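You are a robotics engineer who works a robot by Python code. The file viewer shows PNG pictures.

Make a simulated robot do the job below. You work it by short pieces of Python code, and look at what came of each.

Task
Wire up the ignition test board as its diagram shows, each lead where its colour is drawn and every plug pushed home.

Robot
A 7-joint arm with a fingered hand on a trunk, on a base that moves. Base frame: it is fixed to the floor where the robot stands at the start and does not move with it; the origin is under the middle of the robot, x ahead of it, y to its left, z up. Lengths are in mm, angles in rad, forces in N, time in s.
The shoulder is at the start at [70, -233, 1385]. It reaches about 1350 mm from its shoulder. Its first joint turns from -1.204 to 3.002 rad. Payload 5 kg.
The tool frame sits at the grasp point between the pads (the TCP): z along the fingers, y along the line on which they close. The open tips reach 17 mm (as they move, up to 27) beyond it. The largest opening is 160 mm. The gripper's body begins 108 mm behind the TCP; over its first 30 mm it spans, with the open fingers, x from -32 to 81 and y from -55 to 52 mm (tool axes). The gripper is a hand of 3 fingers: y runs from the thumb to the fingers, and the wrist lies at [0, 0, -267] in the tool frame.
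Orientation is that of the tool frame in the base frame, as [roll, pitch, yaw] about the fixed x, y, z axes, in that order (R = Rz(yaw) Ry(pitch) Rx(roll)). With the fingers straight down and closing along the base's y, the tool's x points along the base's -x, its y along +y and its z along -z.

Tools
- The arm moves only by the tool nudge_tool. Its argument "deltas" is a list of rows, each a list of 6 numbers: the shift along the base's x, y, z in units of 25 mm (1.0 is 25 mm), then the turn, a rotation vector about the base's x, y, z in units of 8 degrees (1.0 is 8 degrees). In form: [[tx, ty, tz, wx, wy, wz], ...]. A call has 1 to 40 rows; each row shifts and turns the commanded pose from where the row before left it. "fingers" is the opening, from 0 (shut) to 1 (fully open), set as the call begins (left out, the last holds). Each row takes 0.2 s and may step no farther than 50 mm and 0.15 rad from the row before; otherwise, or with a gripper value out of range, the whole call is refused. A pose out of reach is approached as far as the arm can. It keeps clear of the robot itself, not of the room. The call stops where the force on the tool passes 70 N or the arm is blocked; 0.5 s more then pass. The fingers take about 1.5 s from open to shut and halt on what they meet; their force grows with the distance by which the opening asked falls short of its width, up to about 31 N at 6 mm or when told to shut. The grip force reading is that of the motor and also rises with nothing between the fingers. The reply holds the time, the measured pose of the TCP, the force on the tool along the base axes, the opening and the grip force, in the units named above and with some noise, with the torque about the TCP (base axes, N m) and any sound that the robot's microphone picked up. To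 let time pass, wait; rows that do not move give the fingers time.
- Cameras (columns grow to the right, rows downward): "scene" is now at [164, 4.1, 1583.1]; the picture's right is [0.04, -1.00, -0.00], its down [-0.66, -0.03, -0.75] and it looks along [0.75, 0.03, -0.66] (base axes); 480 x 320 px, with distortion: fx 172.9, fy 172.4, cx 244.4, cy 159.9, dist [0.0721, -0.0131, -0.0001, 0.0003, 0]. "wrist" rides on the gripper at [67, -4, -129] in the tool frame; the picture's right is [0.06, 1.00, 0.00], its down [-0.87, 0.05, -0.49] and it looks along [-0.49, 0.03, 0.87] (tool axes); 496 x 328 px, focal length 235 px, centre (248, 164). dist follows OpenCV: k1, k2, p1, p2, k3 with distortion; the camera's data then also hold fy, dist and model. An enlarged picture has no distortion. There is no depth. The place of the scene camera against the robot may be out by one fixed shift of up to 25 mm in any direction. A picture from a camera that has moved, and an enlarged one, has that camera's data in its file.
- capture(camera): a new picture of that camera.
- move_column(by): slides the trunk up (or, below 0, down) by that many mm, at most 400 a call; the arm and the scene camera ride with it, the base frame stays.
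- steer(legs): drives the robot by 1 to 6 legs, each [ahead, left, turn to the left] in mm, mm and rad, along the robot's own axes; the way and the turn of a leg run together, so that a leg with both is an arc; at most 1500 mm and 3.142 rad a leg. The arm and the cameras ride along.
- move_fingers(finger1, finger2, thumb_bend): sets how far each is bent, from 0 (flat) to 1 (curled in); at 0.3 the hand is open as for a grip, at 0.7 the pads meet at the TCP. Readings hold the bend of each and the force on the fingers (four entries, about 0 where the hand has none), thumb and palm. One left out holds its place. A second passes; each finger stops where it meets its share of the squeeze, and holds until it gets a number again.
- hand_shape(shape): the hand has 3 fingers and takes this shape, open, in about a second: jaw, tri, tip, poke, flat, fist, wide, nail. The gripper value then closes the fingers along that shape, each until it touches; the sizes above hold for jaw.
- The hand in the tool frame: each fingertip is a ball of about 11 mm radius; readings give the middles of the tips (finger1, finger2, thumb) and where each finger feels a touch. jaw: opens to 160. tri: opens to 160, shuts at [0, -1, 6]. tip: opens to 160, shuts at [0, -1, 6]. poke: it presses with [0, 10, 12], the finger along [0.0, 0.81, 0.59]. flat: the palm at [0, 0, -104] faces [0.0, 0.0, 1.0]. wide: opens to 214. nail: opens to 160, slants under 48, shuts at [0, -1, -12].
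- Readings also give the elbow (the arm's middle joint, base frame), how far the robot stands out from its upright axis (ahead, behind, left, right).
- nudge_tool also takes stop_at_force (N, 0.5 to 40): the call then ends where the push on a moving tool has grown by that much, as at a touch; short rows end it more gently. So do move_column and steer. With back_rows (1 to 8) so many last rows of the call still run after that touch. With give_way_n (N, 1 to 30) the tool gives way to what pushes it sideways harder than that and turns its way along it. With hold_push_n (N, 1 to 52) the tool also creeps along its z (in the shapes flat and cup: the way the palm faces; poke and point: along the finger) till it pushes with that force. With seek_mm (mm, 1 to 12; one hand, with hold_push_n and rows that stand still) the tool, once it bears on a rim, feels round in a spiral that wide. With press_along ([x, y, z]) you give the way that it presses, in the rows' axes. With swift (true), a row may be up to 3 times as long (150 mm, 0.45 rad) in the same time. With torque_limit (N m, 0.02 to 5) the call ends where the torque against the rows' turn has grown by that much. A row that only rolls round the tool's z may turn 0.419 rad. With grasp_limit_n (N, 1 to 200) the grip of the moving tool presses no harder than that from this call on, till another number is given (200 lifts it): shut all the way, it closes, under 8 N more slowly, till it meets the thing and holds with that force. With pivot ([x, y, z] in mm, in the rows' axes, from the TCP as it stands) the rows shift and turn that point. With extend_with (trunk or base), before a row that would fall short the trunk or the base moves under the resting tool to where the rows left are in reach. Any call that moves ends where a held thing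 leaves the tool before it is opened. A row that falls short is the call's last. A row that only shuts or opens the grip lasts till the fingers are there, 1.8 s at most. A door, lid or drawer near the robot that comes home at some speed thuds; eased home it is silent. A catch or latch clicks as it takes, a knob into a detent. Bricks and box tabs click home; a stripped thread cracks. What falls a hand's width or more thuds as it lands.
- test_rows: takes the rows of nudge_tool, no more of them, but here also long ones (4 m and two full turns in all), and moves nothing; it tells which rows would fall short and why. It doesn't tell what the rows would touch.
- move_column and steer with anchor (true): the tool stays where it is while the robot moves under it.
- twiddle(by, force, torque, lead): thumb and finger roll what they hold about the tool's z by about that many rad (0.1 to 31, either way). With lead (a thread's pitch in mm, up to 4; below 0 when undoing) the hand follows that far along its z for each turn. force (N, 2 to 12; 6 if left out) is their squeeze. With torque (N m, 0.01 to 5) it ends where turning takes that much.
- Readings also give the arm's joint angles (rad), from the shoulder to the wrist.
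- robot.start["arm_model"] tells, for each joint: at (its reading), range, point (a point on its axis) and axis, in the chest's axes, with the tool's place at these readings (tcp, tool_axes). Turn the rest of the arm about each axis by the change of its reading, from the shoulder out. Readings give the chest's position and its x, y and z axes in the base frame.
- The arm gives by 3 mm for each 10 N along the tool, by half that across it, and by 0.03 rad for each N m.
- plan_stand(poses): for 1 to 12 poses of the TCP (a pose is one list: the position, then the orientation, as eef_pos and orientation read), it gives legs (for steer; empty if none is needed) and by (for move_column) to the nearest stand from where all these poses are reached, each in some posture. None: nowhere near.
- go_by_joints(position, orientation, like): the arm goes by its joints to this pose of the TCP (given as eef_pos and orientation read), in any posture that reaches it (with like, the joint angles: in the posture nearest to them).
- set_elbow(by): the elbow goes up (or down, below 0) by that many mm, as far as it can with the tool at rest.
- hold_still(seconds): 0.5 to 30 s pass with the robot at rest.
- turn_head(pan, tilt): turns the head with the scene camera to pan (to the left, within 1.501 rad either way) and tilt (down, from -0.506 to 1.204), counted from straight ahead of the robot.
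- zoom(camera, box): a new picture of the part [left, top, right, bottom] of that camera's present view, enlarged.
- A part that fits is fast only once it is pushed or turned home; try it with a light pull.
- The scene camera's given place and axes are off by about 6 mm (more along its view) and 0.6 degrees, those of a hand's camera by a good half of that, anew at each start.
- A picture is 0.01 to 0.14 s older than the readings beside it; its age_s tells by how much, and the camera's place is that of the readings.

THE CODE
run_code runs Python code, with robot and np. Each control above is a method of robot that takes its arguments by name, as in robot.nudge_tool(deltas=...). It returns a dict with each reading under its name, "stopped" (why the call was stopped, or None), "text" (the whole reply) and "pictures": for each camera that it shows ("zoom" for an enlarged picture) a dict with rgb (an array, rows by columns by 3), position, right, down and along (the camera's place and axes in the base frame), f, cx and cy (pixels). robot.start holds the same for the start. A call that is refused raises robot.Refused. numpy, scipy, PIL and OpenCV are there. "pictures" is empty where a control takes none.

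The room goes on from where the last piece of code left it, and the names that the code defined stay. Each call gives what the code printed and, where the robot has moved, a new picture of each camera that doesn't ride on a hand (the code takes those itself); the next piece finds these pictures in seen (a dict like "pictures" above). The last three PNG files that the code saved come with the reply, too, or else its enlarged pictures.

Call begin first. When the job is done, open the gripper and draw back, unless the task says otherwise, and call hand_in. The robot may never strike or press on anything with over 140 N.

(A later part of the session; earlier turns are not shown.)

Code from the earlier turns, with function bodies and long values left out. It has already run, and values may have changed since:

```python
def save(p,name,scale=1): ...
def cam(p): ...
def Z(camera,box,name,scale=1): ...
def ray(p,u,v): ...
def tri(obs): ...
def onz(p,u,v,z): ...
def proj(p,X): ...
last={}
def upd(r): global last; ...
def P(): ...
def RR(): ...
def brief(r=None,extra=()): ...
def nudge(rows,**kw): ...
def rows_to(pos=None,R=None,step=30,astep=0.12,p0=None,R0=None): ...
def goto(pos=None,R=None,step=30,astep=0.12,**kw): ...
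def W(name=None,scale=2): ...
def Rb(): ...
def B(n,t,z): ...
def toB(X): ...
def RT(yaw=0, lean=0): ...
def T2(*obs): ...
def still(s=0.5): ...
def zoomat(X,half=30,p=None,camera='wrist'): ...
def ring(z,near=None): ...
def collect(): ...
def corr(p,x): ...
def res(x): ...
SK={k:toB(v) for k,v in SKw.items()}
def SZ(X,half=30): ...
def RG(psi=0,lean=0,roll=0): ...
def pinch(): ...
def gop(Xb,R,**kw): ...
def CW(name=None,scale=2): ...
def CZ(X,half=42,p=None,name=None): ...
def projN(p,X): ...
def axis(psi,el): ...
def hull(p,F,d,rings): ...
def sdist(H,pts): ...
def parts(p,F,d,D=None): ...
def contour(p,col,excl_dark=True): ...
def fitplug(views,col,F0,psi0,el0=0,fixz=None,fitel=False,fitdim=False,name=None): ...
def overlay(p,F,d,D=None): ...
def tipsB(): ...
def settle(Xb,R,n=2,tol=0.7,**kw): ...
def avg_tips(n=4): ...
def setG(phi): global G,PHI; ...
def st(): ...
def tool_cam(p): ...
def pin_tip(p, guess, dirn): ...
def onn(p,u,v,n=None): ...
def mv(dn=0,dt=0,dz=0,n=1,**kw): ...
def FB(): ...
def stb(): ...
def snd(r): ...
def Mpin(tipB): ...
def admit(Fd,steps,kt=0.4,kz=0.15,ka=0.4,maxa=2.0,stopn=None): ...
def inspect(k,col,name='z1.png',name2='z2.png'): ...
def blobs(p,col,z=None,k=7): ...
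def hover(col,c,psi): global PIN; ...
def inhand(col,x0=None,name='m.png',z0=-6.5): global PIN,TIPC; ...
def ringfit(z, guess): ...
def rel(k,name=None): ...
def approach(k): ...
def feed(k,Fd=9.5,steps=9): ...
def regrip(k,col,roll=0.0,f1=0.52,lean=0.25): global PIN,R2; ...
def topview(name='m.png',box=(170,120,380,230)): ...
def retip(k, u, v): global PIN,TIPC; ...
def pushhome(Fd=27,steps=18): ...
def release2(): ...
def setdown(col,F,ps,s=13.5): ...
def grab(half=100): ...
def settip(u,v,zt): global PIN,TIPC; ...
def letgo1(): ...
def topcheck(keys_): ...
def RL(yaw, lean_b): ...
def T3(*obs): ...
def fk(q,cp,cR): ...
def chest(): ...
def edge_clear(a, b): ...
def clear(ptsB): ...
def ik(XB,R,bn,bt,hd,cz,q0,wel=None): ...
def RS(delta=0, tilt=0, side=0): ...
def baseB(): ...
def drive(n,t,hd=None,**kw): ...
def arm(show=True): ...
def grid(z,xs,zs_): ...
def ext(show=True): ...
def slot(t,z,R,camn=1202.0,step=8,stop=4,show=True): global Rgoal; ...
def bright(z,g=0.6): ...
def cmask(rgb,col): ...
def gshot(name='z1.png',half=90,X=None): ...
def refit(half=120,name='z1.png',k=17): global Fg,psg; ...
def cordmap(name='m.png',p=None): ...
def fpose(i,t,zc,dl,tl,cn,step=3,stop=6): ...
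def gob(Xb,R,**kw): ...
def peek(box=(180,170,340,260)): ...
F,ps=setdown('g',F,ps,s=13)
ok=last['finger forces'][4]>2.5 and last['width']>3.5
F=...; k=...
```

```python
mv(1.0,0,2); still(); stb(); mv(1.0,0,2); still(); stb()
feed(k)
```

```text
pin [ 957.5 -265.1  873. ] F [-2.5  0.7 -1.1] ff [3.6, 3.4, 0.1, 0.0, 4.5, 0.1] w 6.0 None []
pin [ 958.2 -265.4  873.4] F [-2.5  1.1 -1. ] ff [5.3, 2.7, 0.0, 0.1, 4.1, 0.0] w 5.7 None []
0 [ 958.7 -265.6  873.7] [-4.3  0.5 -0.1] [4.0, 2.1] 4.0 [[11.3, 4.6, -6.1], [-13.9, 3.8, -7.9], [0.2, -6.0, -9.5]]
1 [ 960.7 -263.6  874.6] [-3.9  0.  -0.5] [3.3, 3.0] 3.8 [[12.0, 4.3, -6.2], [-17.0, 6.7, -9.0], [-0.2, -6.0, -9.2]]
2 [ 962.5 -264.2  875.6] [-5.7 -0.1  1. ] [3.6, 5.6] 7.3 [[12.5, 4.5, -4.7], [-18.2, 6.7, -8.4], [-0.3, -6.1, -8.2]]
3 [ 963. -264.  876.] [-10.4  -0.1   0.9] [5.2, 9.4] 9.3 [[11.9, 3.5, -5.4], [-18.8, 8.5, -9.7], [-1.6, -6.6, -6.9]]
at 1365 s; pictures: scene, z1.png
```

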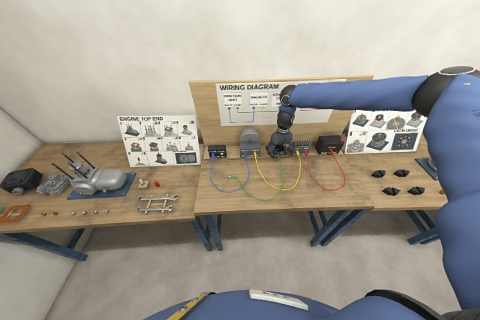

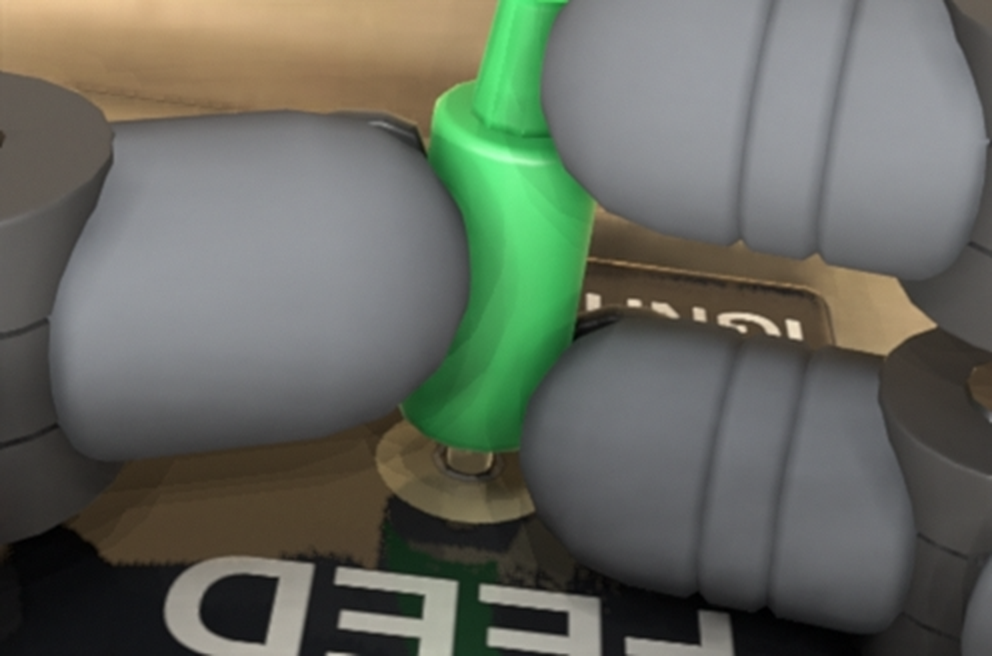

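```python
letgo1(); regrip(k,'g',roll=0.0)
```

```text
pin [ 961.1 -263.2  874.2] F [-0.2 -0.1  0. ] ff [0.0, 0.1, 0.1, 0.0, 0.0, 0.1] w 24.2 None []
pin [ 939.  -265.4  928.7] F [-0.6 -0.7 -0.1] ff [0.1, 0.0, 0.0, 0.0, 0.0, 0.1] w 24.2 None []
front [ 945.4 -261.1  872.7] psi 0.8 el 0.0 rms 0.19 [349] 
[ 912.7 -265.9  869.9] F [0.08, 0.06, 0.09] ff [0.0, 0.1, 0.1, 0.0, 0.1, 0.1] touch None tips [[14.2, 46.5, 5.5], [-15.6, 21.7, 5.4], [-0.2, -23.9, 5.0]] w 56.5 None
[ 912.9 -265.6  869.9] F [0.35, 1.07, -0.25] ff [0.1, 7.4, 0.1, 0.0, 5.4, 0.0] touch [None, [-14.2, 6.0, 3.1], [-6.6, 2.0, 2.1]] tips [[14.2, 46.5, 5.5], [-15.2, 14.3, 3.0], [-0.9, -5.2, 1.3]] w 39.1 None
[ 0.6  1.  -0.2]
at 1380 s; pictures: scene, z2.png, m.png
```

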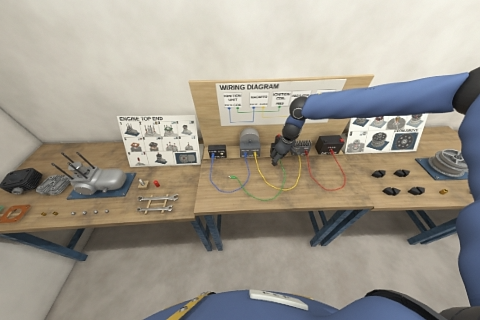

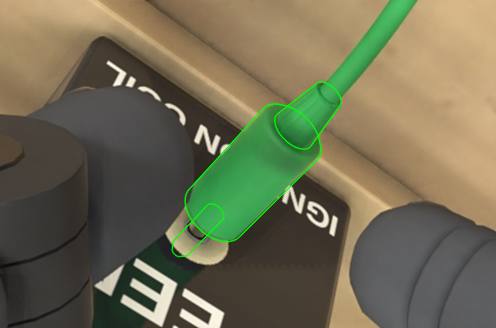

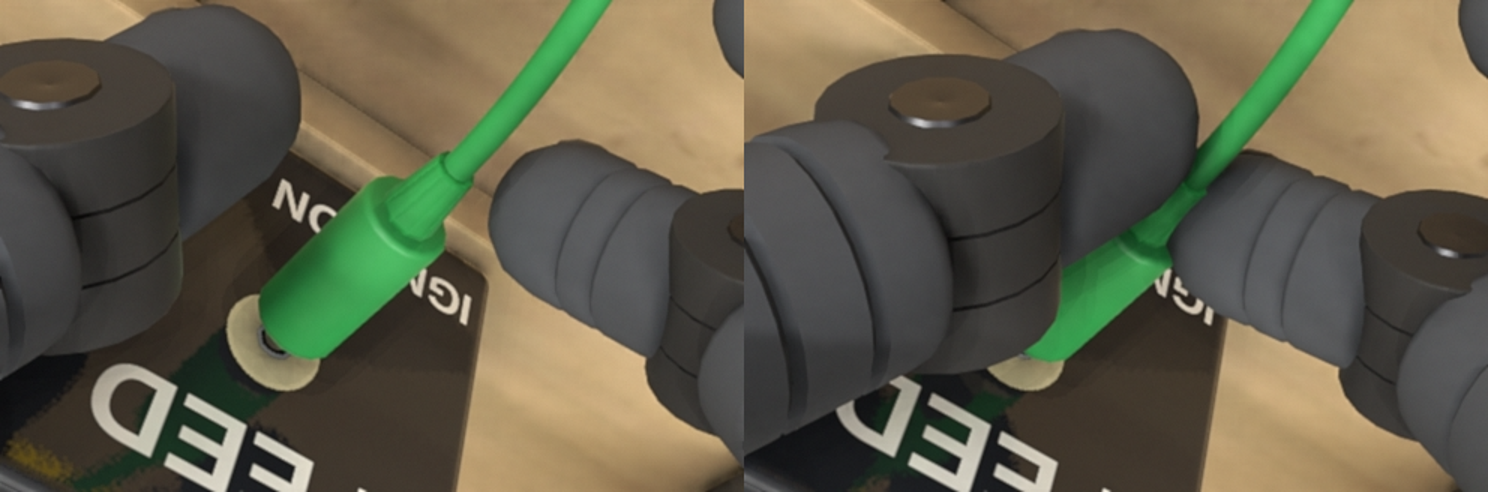

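```python
pushhome(); release2(); z=inspect(k,'g')
```

```text
0 [ 912.5 -264.8  870.4] [-2.3  0.8 -0. ] 8.2 5.8 [[-14.3, 6.6, 3.7], [-6.5, 2.4, 0.6]] [] 
1 [ 913.8 -263.2  870.5] [-6.1  1.   0.2] 9.5 6.2 [[-14.9, 6.5, 2.7], [-6.1, 2.8, 0.6]] [] 
2 [ 915.5 -263.4  870.6] [-9.   1.5 -0.3] 10.3 6.3 [[-14.5, 7.9, 3.2], [-7.8, 3.0, 0.3]] [] 
3 [ 917.  -262.5  870.5] [-12.1   0.7   0.2] 10.7 7.6 [[-15.2, 7.8, 3.1], [-7.1, 3.4, 0.4]] [] 
4 [ 919.1 -263.2  870.2] [-12.5  -0.2  -0.3] 10.1 7.9 [[-15.8, 8.1, 2.7], [-7.6, 3.4, 0.6]] [] 
5 [ 919.7 -263.5  870.3] [-14.6  -1.1  -0.1] 11.0 8.9 [[-15.3, 9.3, 2.9], [-6.0, 2.0, 0.5]] [] 
6 [ 921.5 -263.3  869. ] [-14.2  -0.6  -0.1] 11.0 9.3 [[-14.8, 9.0, 3.7], [-7.3, 1.4, 0.8]] [] 
7 [ 922.6 -264.5  869.9] [-17.8   0.1  -0.1] 12.7 9.7 [[-16.4, 9.6, 2.5], [-8.5, 2.1, 0.6]] [] 
8 [ 922.9 -263.6  869.1] [-23.   -1.4  -0.3] 13.8 12.3 [[-16.1, 10.3, 2.3], [-8.6, 2.1, 1.1]] [] 
9 [ 923.9 -265.5  870.4] [-24.2  -0.6   0. ] 14.4 12.6 [[-15.7, 10.9, 2.7], [-8.2, 2.6, 1.3]] [] 
10 [ 924.3 -265.7  870.3] [-25.2  -0.9  -0.6] 14.6 13.6 [[-16.5, 10.9, 3.2], [-7.4, 3.0, -0.1]] [] 
pin [ 920.4 -262.2  871. ] F [-2.6 -1.4 -0.6] ff [0.0, 8.0, 0.1, 0.0, 7.3, 0.0] w 37.4 None []
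pin [ 921.4 -261.7  872.2] F [-1.1 -0.3 -0.2] ff [0.0, 0.0, 0.1, 0.0, 0.0, 0.0] w 55.2 None []
pin [ 911.3 -265.1  902.3] F [0.4 0.8 0.1] ff [0.0, 0.0, 0.0, 0.1, 0.1, 0.1] w 55.2 None []
front [ 953.1 -263.8  872.7] psi -1.0 el 0.0 rms 0.27 [513] 
gap -1.7
at 1397 s; pictures: scene, z1.png, z2.png
```

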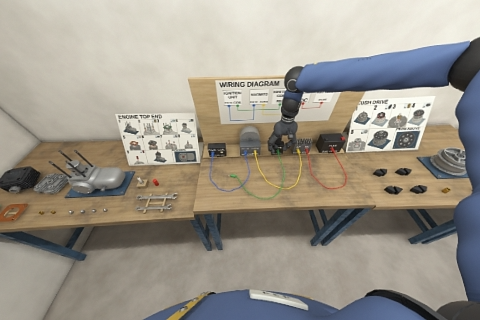

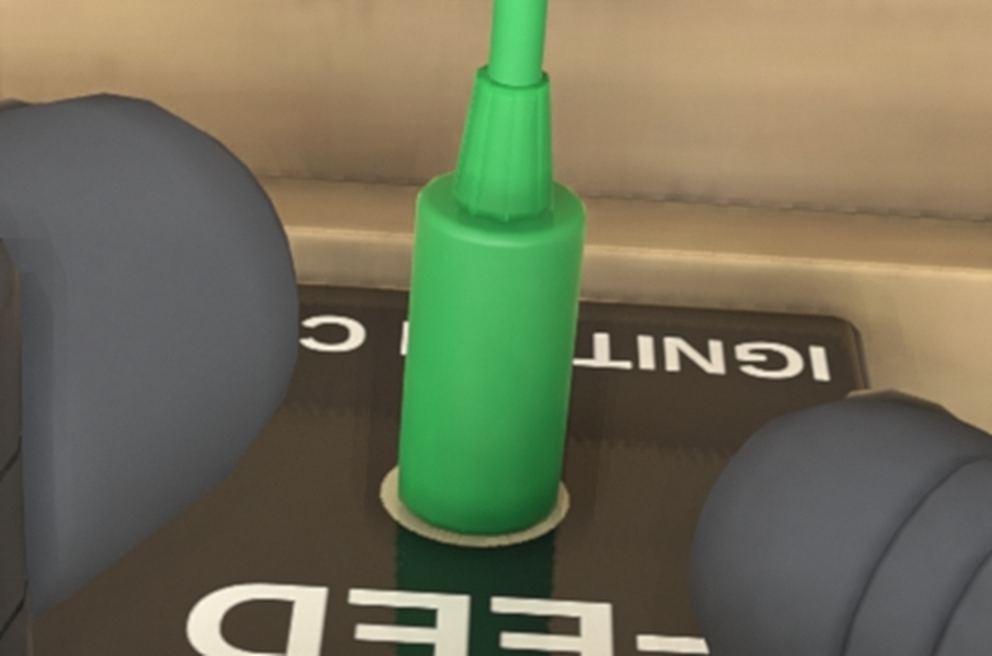

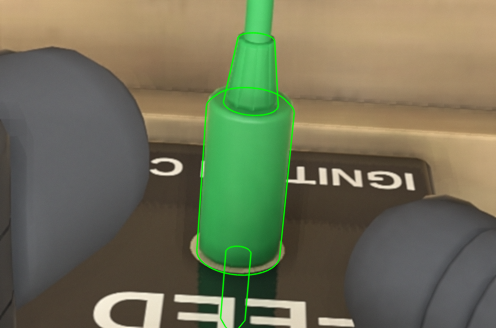

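```python
goto(B(850,-263,1000),RT(0,0),step=20)
upd(robot.hand_shape(shape='nail')); nudge([[0]*6]*3,fingers=26/160,grasp_limit_n=6)
topview(); arm()
```

```text
tcp [ 850.9 -262.2  999.3] j6 [ 851.6 -262.7 1266. ] j5 [ 840.9 -257.8 1359.5] el [ 618.9 -591.2 1499. ] {'fore': 198, 'wrist': 160, 'upper': 436, 'wall': 315} [1.864, 0.709, -2.051, 1.878, -1.236, 0.127, 1.143] F [-0. -0.  0.]
at 1403 s; pictures: scene, m.png
```

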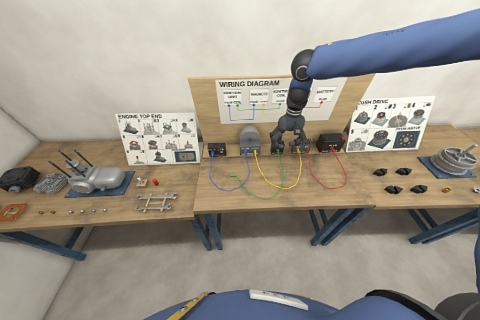

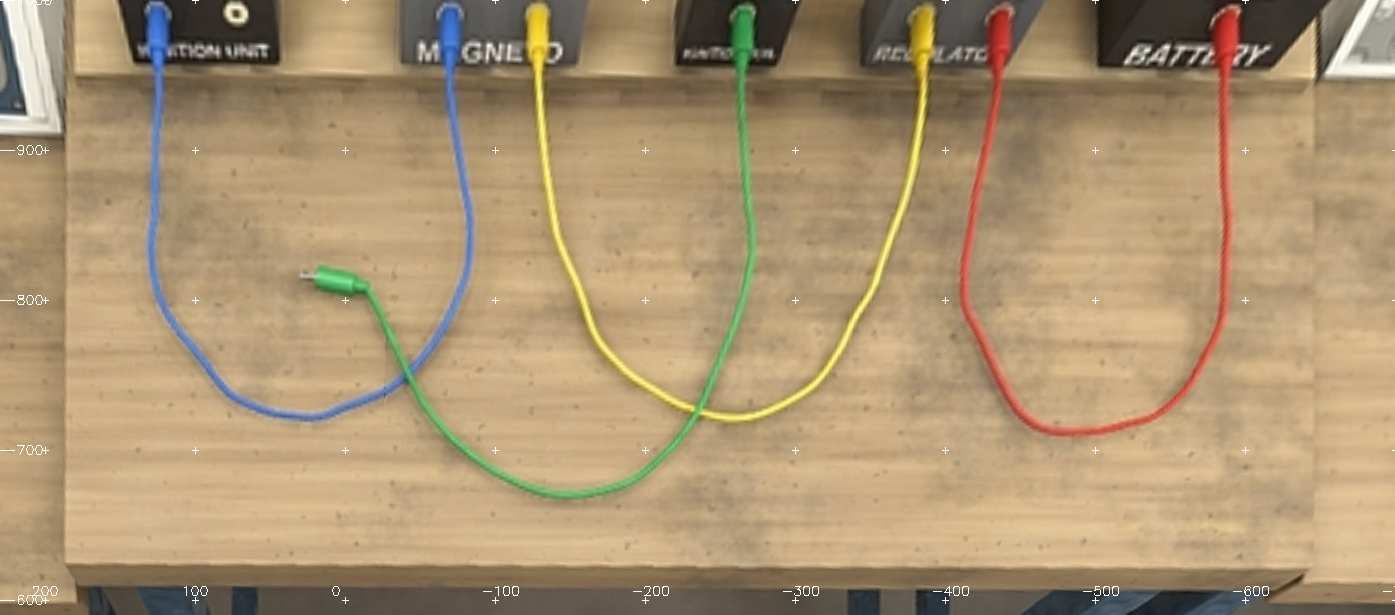

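```python
F,ps=hover('g',[806,2],np.radians(80)); W('w.png'); arm()
```

```text
front [815.8  16.5 826.8] psi 78.7 el 0.0 rms 0.16 [401] 
front [815.8  16.5 826.8] psi 78.7 el 0.0 rms 0.16 [401] 
tcp [804.9  -7.9 872.5] j6 [ 803.6   -8.9 1139.2] j5 [ 801.    -9.2 1233.4] el [ 731.2 -367.2 1458.7] {'fore': 205, 'wrist': 205, 'upper': 320, 'wall': 362} [1.726, 0.258, -2.142, 1.806, -1.019, 0.023, -0.056] F [0.1 0.1 0.1]
at 1408 s; pictures: scene, z1.png, w.png
```

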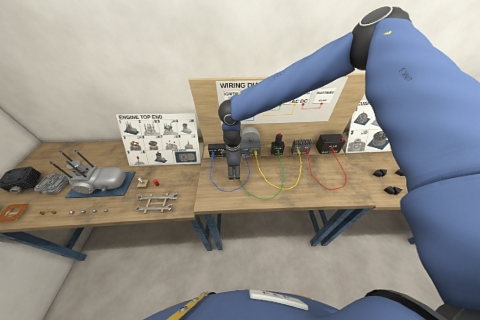

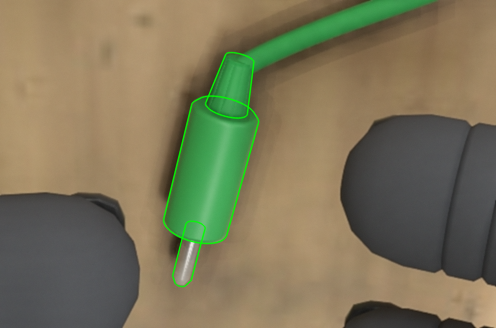

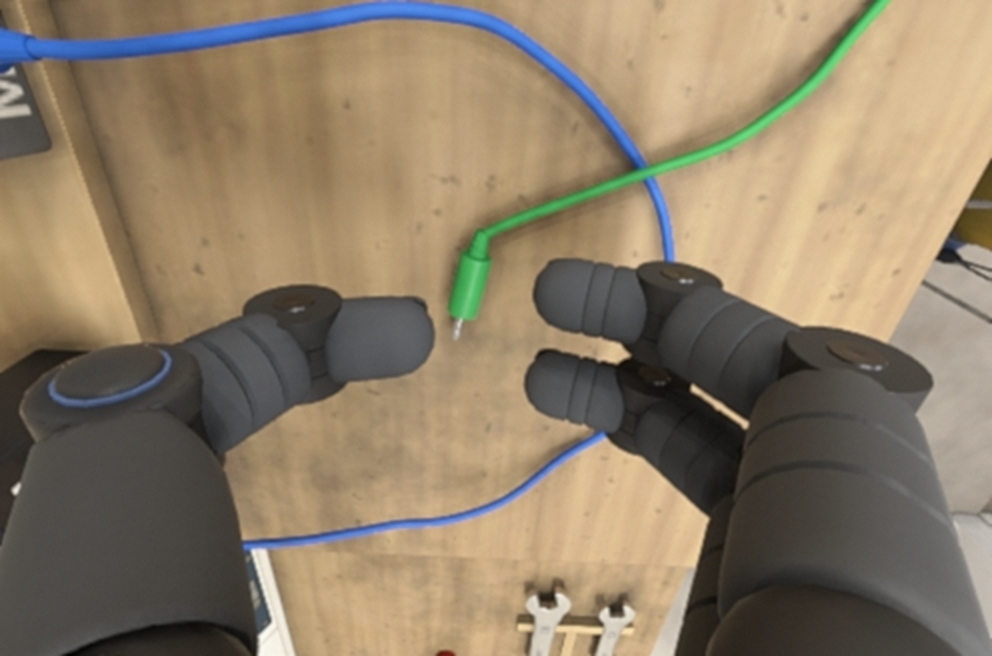

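```python
F,ps=setdown('g',F,ps,s=12.5)
```

```text
front [815.9  14.2 826.8] psi 78.6 el 0.0 rms 0.16 [412] 
[811.7  -0.2 831.8] F [0.14, 0.06, -0.01] ff [0.0, 0.0, 0.1, 0.0, 0.1, 0.0] touch None tips [[16.5, 22.6, -10.8], [-15.6, 24.1, -10.4], [-0.2, -24.5, -12.9]] w 27.1 None
target [813.4   2.  826.8]
at 1414 s; pictures: scene, z2.png
```

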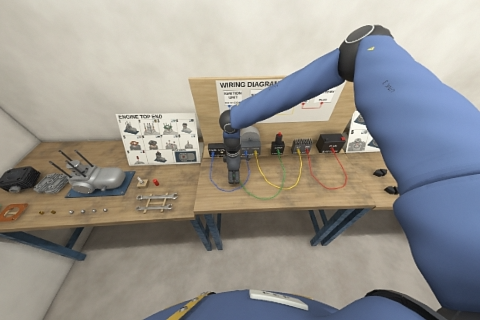

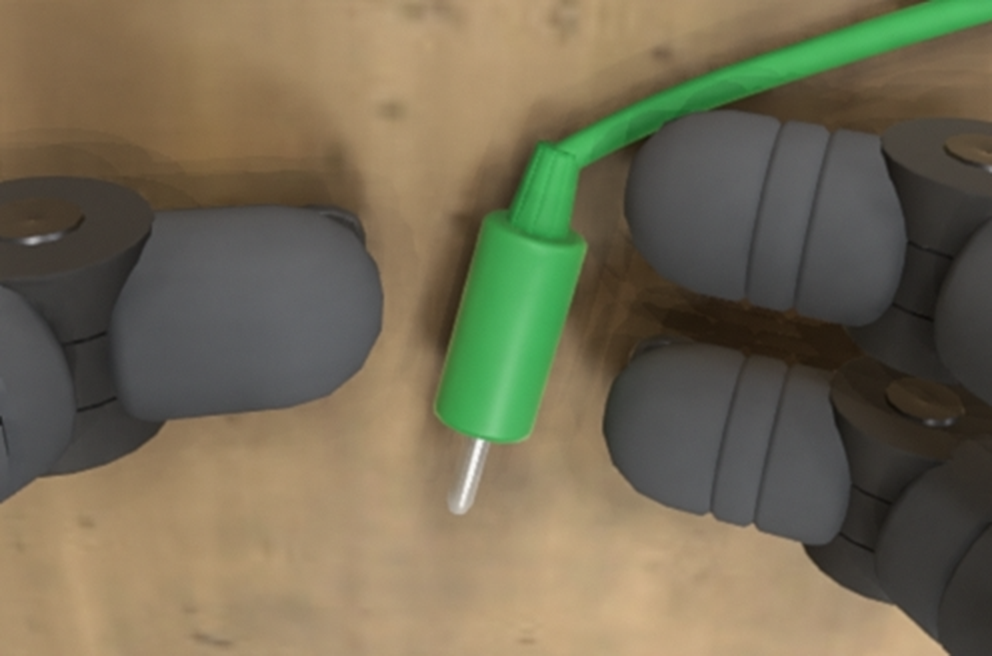

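```python
mv(1.5,2.8,0); still(); stb(); mv(0,0,-2); grab(70)
```

```text
pin [812.8   3.6 830.9] F [0.3 0.2 0. ] ff [0.1, 0.0, 0.0, 0.0, 0.0, 0.0] w 27.1 None []
[814.3   4.1 826. ] F [-0.77, -0.59, 2.97] ff [0.7, 2.0, 0.1, 0.0, 0.3, 0.0] touch [[16.2, 19.4, -0.9], [-15.2, 18.2, -1.6], None] tips [[15.0, 23.6, -12.2], [-15.5, 22.8, -11.3], [-0.2, -24.5, -12.9]] w 26.8 None
[814.4   4.  825.7] F [-0.2, 0.06, 2.72] ff [3.5, 2.1, 0.0, 0.1, 4.6, 0.0] touch [[12.4, 7.0, -6.0], [-16.2, 6.8, -7.8], [0.2, -8.4, -9.9]] tips [[14.4, 9.8, -11.7], [-15.4, 13.1, -11.6], [0.1, -18.0, -14.5]] w 7.3 None
[813.4   4.2 836.2] F [0.18, -0.2, -0.37] ff [1.8, 1.6, 0.0, 0.0, 3.7, 0.0] touch [[9.0, 4.3, -9.6], [-15.5, 4.4, -9.5], [-0.2, -8.2, -9.8]] tips [[14.4, 9.8, -11.7], [-15.4, 13.1, -11.6], [0.4, -16.9, -14.3]] w 6.5 None
at 1422 s; pictures: scene, m.png
```

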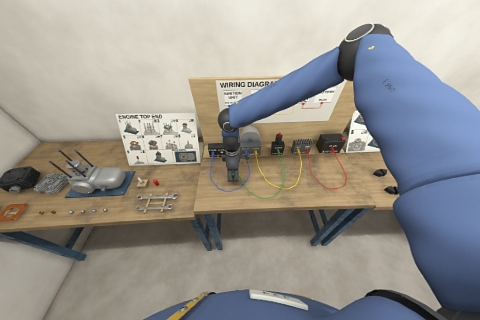

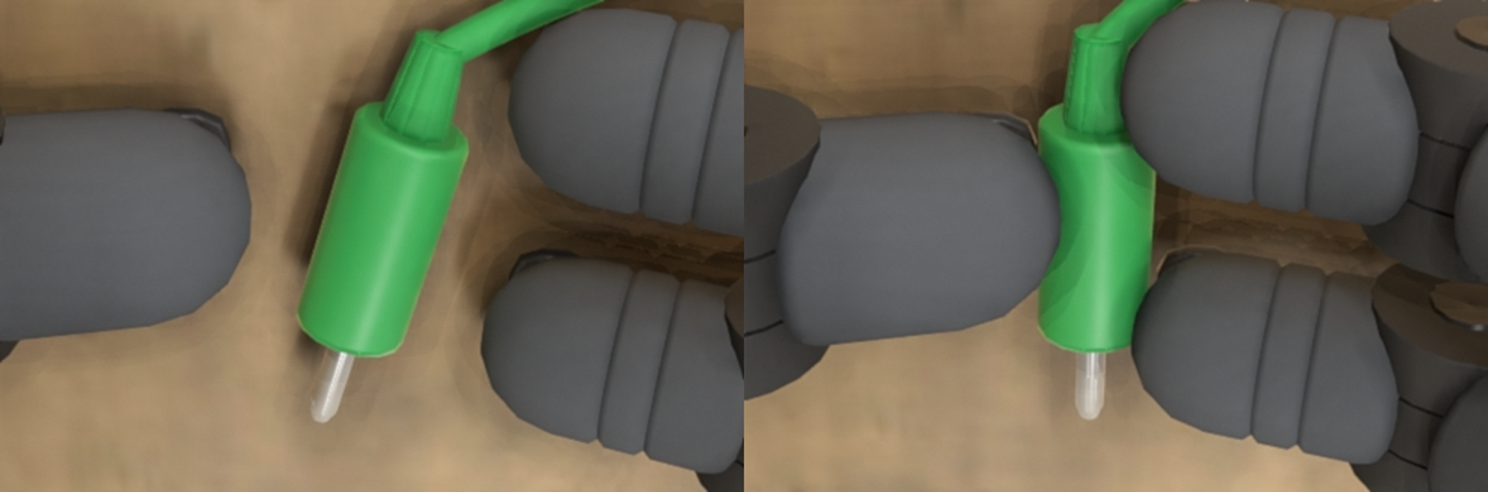

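```python
nudge([[0]*6]*2,fingers=0,grasp_limit_n=8); setG(0); PIN=np.array([-33.,-2,-7]); k='IUc'
c=toB(pinch()); gop([c[0],c[1],885],RR(),step=8)
gop([880,45,885],RG(0.3,0,0.1),step=10,astep=0.08)
gop([905,SK[k][1],878],RG(0,0,0.45),step=8,astep=0.08,stop_at_force=4)
gop([922,SK[k][1],873],RG(0,0,0.45),step=5,stop_at_force=3); st(); arm()
x,F,d=inhand('g',x0=[-19.5,-2,-6.5,0.0,0.0],name='z1.png'); W('w.png')
```

```text
[923.   58.8 873.5] F [-0.3, -1.2, -0.6] ff [3.3, 2.4, 0.1, 0.1, 5.6, 0.0] touch [[10.5, 4.2, -9.2], [-15.0, 3.2, -9.3], [-0.1, -6.0, -9.6]] tips [[14.9, 10.0, -10.9], [-15.2, 12.9, -11.1], [-0.3, -16.9, -13.6]] w 4.3 None
tcp [890.   63.5 868. ] j6 [ 889.2  -51.8 1108.5] j5 [ 885.4  -91.2 1194. ] el [ 701.7 -456.2 1318.5] {'fore': 121, 'wrist': 120, 'upper': 290, 'wall': 278} [1.435, 0.431, -1.794, 1.609, -0.885, 0.04, 1.154] F [-0.5 -1.1 -0.6] 
inhand front [-18.6  -4.   -5.9] tip [-32.   -4.1  -5.5] phi 0.2 el -1.6 rms 0.14 220
at 1432 s; pictures: scene, z1.png, w.png
```

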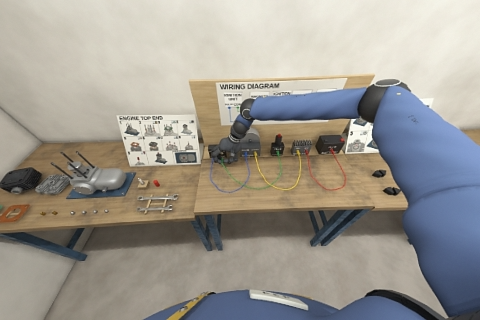

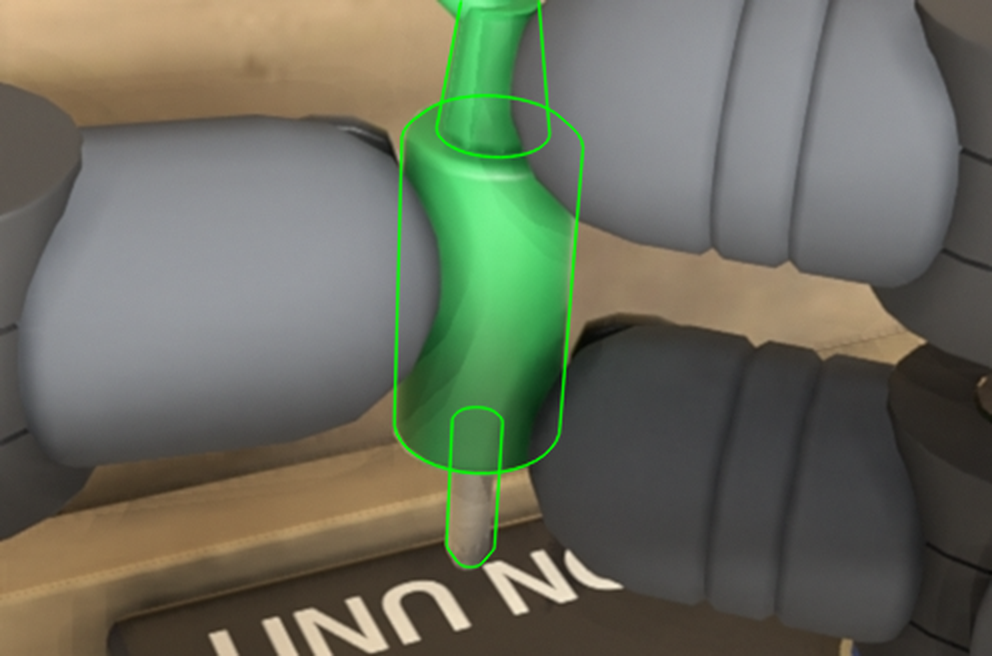

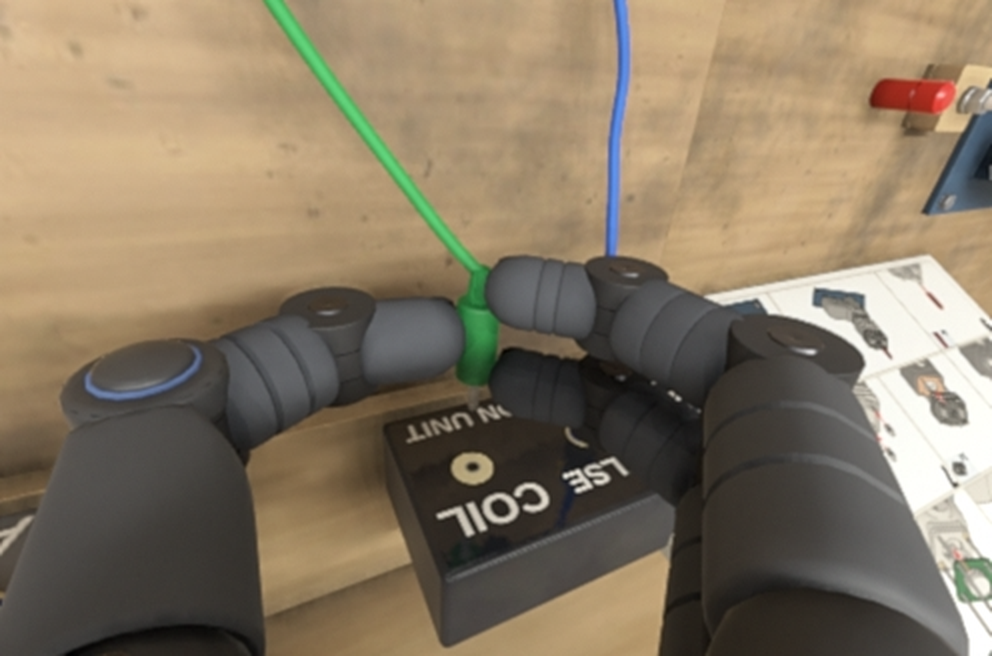

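```python
still(1.0); st(); print(FB()); topview()
```

```text
[921.9  57.5 871.1] F [0.0, 0.18, -0.14] ff [3.3, 2.4, 0.1, 0.0, 5.7, 0.0] touch [[9.5, 3.8, -8.9], [-15.1, 3.8, -8.6], [0.5, -7.5, -9.8]] tips [[14.9, 10.0, -10.9], [-15.2, 12.9, -11.1], [-0.3, -16.9, -13.6]] w 4.3 None
[ 0.   0.2 -0.1]
at 1433 s; pictures: scene, m.png
```

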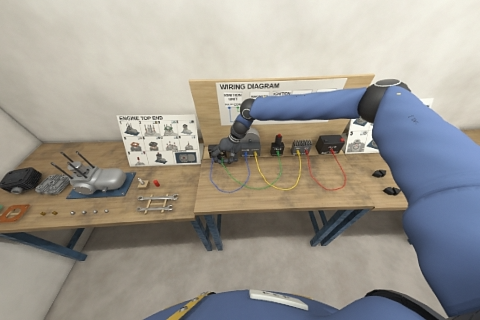

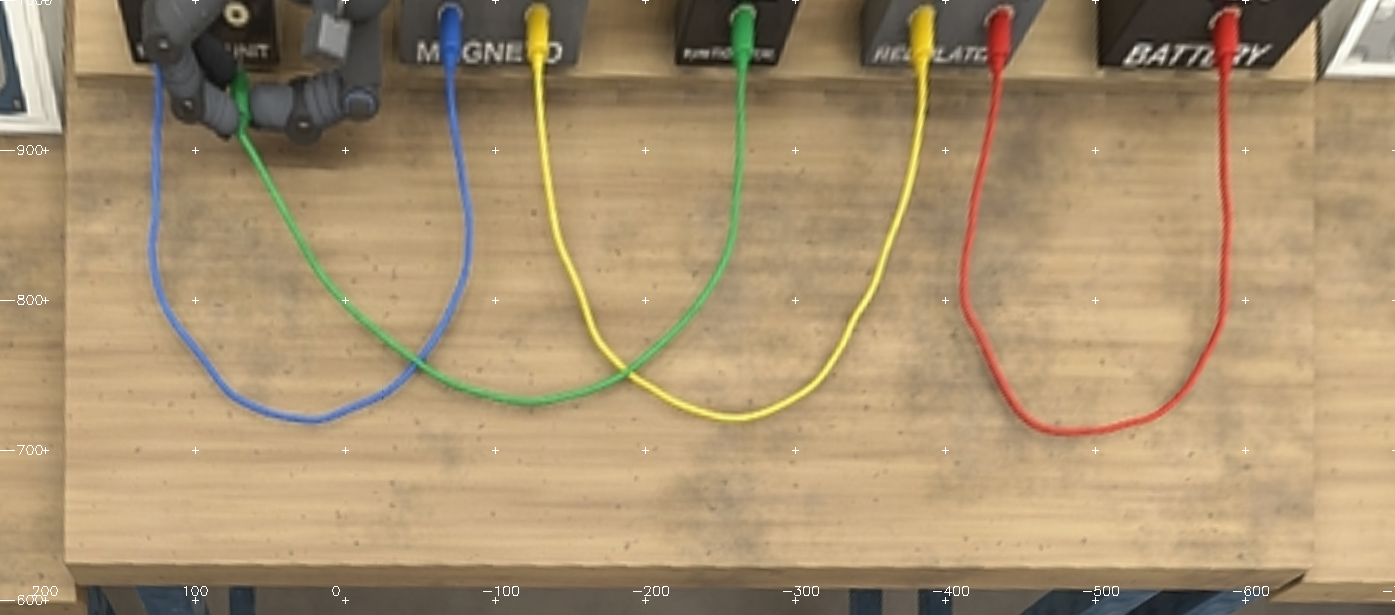

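```python
settip(470/2,563/2,-8.3)
gop([933,SK[k][1],873],RG(0,0,0.45),step=4,stop_at_force=3)
d=approach(k); st()
```

```text
[-30.9  -4.1  -8.3]
hole [951.4  61.2 870.2] score 69 tip [931.1  62.8 871.8] d [20.3 -1.7 -1.6] F [-0.3 -0.  -0. ]
hole [951.4  58.2 873.3] score 60 tip [946.9  59.  872.2] d [ 4.5 -0.8  1. ] F [-0.3  0.  -0. ]
hole [951.4  60.3 872. ] score 65 tip [947.6  60.  872.2] d [ 3.8  0.3 -0.2] F [-0.3  0.2  0.1]
pin [955.1  60.2 872.8] F [-1.3  0.5 -0.6] ff [3.7, 1.9, 0.0, 0.1, 5.1, 0.0] w 4.1 None []
hole [951.4  60.  873.6] score 52 tip [954.9  60.2 874.1] d [-3.5 -0.2 -0.5] F [-0.6  0.1 -0.2]
[955.1  60.2 872.9] F [-0.61, 0.03, -0.16] ff [3.7, 1.8, 0.0, 0.0, 5.2, 0.0] touch [[10.2, 3.6, -9.9], [-15.2, 4.2, -8.1], [-0.1, -7.8, -9.1]] tips [[14.9, 10.0, -10.9], [-15.2, 12.9, -11.1], [-0.3, -16.9, -13.6]] w 4.1 None
at 1440 s; pictures: scene, m.png
```

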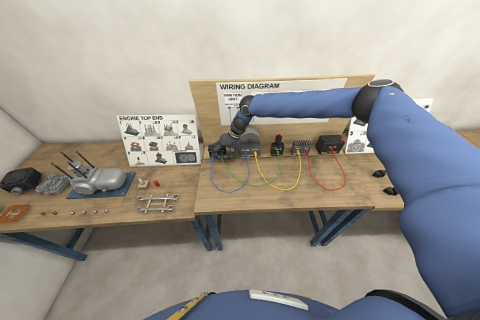

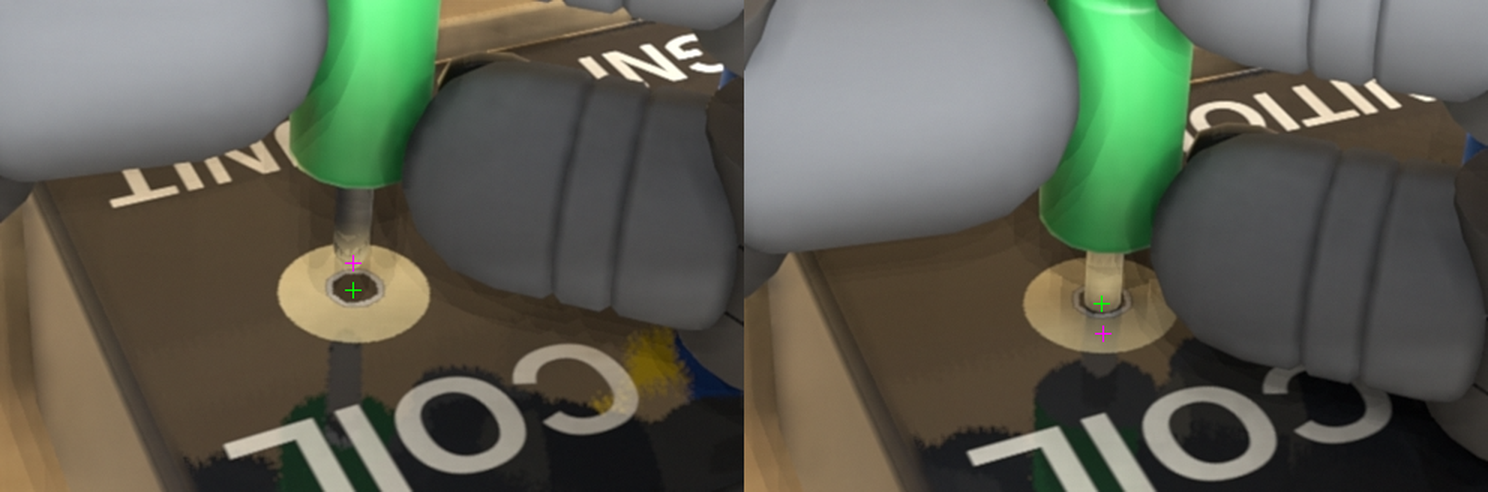

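```python
mv(1.0,-0.3,1.0); still(); stb()
feed(k)
```

```text
pin [956.   59.  872.4] F [-1.2 -0.2 -0.4] ff [3.9, 1.7, 0.1, 0.1, 5.3, 0.0] w 4.0 None []
0 [957.9  60.  874. ] [-3.9  0.4  0.6] [5.7, 5.0] 8.2 [[10.0, 3.5, -8.5], [-14.7, 3.6, -8.1], [-0.1, -7.0, -8.5]]
1 [957.9  59.  873.2] [-6.6  0.   0.9] [6.1, 6.5] 8.8 [[11.0, 4.1, -7.8], [-15.1, 3.5, -8.0], [0.3, -6.7, -9.3]]
2 [958.5  59.7 873.1] [-8.  -0.5  1.5] [4.1, 8.6] 6.5 [[11.7, 4.3, -8.1], [-25.5, 38.5, -21.6], [0.4, -7.0, -9.1]]
at 1444 s; pictures: scene, z1.png
```

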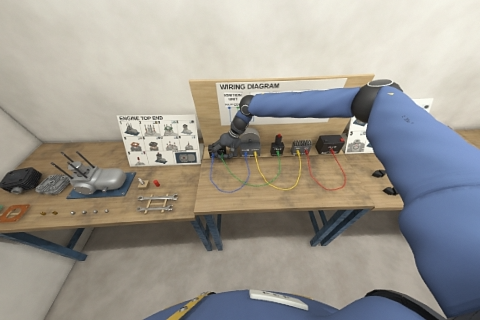

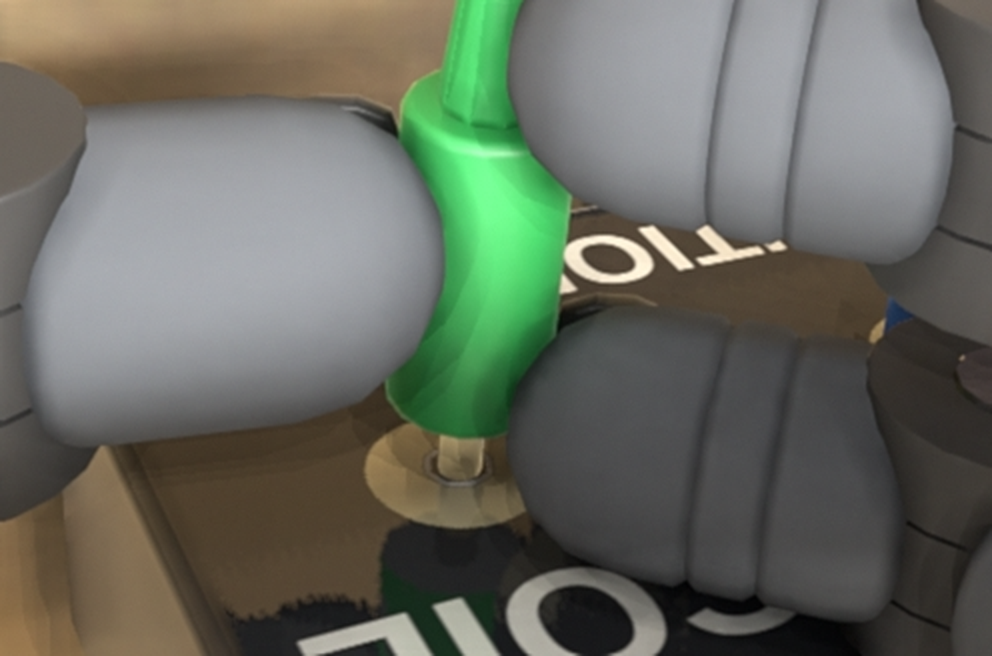

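```python
ax=RR().apply([0,0,-1.0]); pv=RR().apply([-7,-3,-8.0])
w=ax*0.035/np.radians(8)
nudge([[0,0,0,*w]]*2+[[0]*6]*3,pivot=[float(x) for x in pv]); st()
for i in range(3):
    F=FB(); dn=float(np.clip((10+F[0])*0.4,0.0,1.5)); d=B(dn,np.clip(F[1]*0.3,-1,1),np.clip(F[2]*0.2,-1,1))/25
    nudge([[*d,0,0,0]]+[[0]*6]*3); t=last.get('touch'); print(toB(pinch()),FB(),last['finger forces'],t)
    if -FB()[0]>9.5 or t is None or t[2] is None: break
CZ(B(*SK[k])-B(12,0,0),62,name='z1.png')
```

```text
[959.2  61.8 873.2] F [-5.31, -3.31, 0.06] ff [3.4, 5.1, 0.0, 0.0, 5.8, 0.1] touch [[12.8, 3.7, -7.8], [-18.8, 7.7, -9.7], [0.4, -7.9, -8.8]] tips [[15.0, 10.0, -11.4], [-14.9, 10.6, -11.5], [0.5, -15.8, -13.2]] w 3.6 None
[959.4  61.3 873.1] [-6.6 -0.9  0. ] [3.6, 5.6, 0.0, 0.0, 5.2, 0.1] [[11.5, 3.3, -8.2], [-20.5, 7.5, -9.8], [-0.3, -7.9, -9.3]]
[961.7  59.9 873.8] [-8.8  0.3  0.6] [5.3, 6.9, 0.2, 0.1, 6.9, 0.1] [[10.5, 4.0, -6.3], [-19.6, 7.9, -9.9], [0.2, -7.0, -8.0]]
[961.8  59.9 873.7] [-11.7   0.3   1.2] [5.8, 8.1, 0.1, 0.1, 7.0, 0.0] [[10.8, 4.5, -8.0], [-19.7, 7.6, -10.0], [0.0, -7.4, -8.9]]
at 1448 s; pictures: scene, z1.png
```

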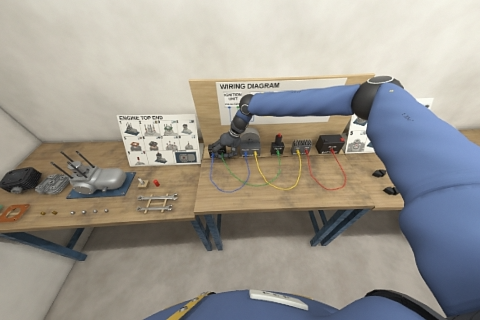

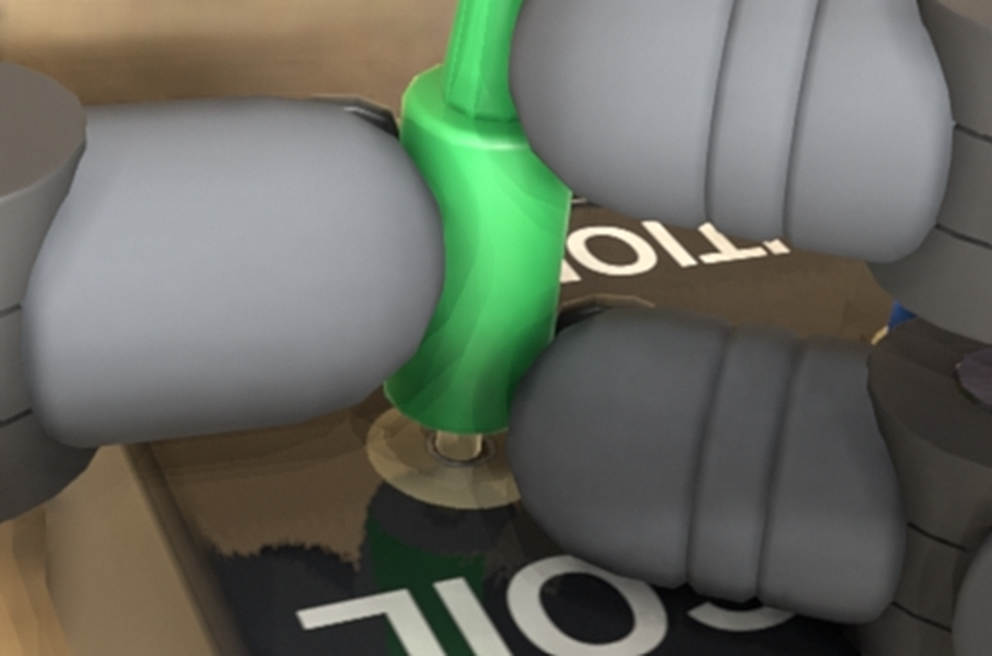

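```python
letgo1(); regrip(k,'g',roll=0.25)
```

```text
pin [958.5  60.2 871. ] F [0.2 0.1 0.2] ff [0.0, 0.0, 0.0, 0.0, 0.0, 0.1] w 23.4 None []
pin [936.6  52.1 924.8] F [ 0.2 -0.9  0.4] ff [0.0, 0.0, 0.0, 0.0, 0.0, 0.0] w 23.4 None []
front [944.7  60.4 872.8] psi 2.9 el 0.0 rms 0.27 [248] 
[914.2  62.7 870.2] F [-0.14, 0.12, 0.31] ff [0.1, 0.0, 0.0, 0.0, 0.0, 0.0] touch None tips [[15.4, 46.2, 6.2], [-15.1, 22.6, 6.2], [0.2, -24.3, 5.2]] w 56.9 None
[914.1  62.8 871.5] F [-1.72, 0.3, -0.01] ff [0.1, 5.9, 0.0, 0.0, 5.1, 0.0] touch [None, [-16.3, 5.4, 5.3], [-7.0, -3.4, 3.5]] tips [[15.4, 46.2, 6.2], [-14.6, 12.6, 3.1], [-0.2, -8.6, 0.9]] w 41.3 None
[-1.6  0.6 -0. ]
at 1465 s; pictures: scene, z2.png, m.png
```

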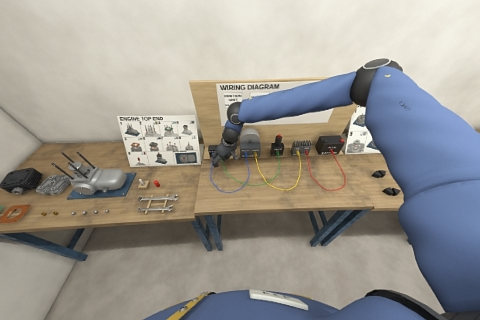

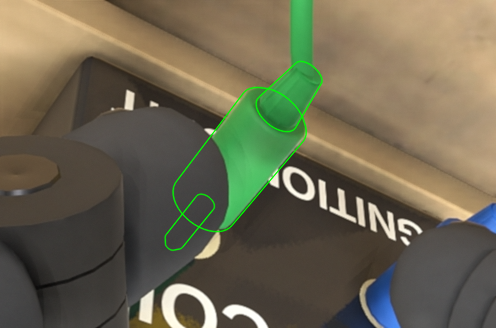

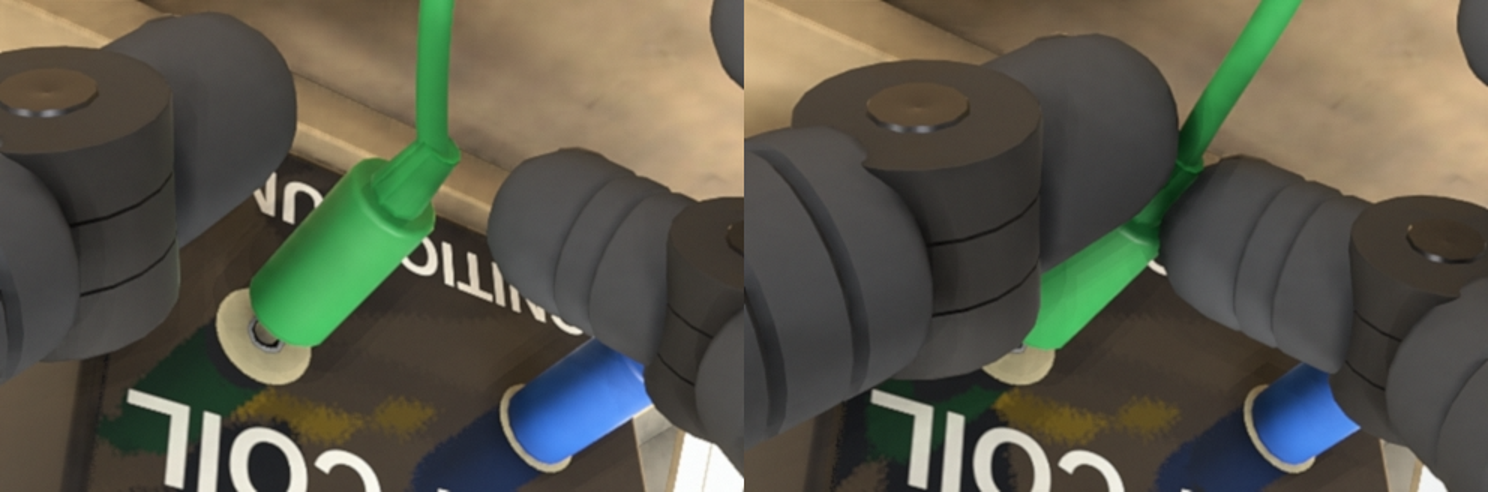

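```python
pushhome(); release2(); z=inspect(k,'g')
```

```text
0 [914.1  63.7 869.9] [-4.6  0.4 -0.3] 7.0 6.1 [[-15.9, 4.8, 5.1], [-8.2, -4.2, 3.1]] [] 
1 [914.4  63.  871.7] [-6.9  0.1  0. ] 7.4 7.4 [[-15.7, 5.2, 3.6], [-7.8, -3.7, 3.0]] [] 
2 [915.7  63.8 870.7] [-9.6 -0.6  0.5] 8.2 8.7 [[-16.6, 5.1, 4.6], [-8.6, -3.5, 2.7]] [] 
3 [917.5  63.8 870.5] [-10.8   0.    0.2] 8.6 8.2 [[-14.9, 6.9, 3.9], [-7.6, -4.3, 3.1]] [] 
4 [918.4  62.7 870.5] [-14.1  -1.7   1.4] 9.5 11.4 [[-16.0, 6.6, 3.7], [-8.0, -2.9, 3.2]] [] 
5 [922.7  63.1 870.2] [-11.3  -1.2   1.1] 8.1 8.2 [[-15.2, 7.2, 3.8], [-8.2, -3.2, 3.8]] [] 
6 [923.1  63.  870.6] [-15.   -1.    1.4] 10.3 11.1 [[-14.7, 6.1, 3.3], [-7.6, -2.9, 3.5]] [] 
7 [923.6  61.5 871.4] [-19.   -1.6   1.3] 11.0 13.1 [[-14.7, 8.2, 3.4], [-7.9, -2.4, 3.5]] [] 
8 [923.8  61.  871.1] [-22.   -2.8   0.8] 11.5 14.7 [[-14.8, 8.2, 3.8], [-7.9, -1.0, 2.2]] [] 
9 [925.8  60.3 871.9] [-23.8  -1.7   1. ] 12.1 14.9 [[-14.8, 10.3, 3.8], [-7.0, -1.3, 1.7]] [] 
pin [922.7  61.2 870.8] F [-2.8  0.3  1. ] ff [0.0, 5.8, 0.0, 0.0, 5.5, 0.0] w 39.8 None []
pin [923.2  61.1 870.5] F [-0.8  0.2  0.3] ff [0.0, 0.1, 0.1, 0.0, 0.1, 0.2] w 54.9 None []
pin [911.3  64.8 903.3] F [-0.7  0.4  0.7] ff [0.0, 0.1, 0.0, 0.0, 0.1, 0.0] w 54.8 None []
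front [952.5  62.3 872.8] psi 0.1 el 0.0 rms 0.36 [578] 
gap -1.1
at 1481 s; pictures: scene, z1.png, z2.png
```

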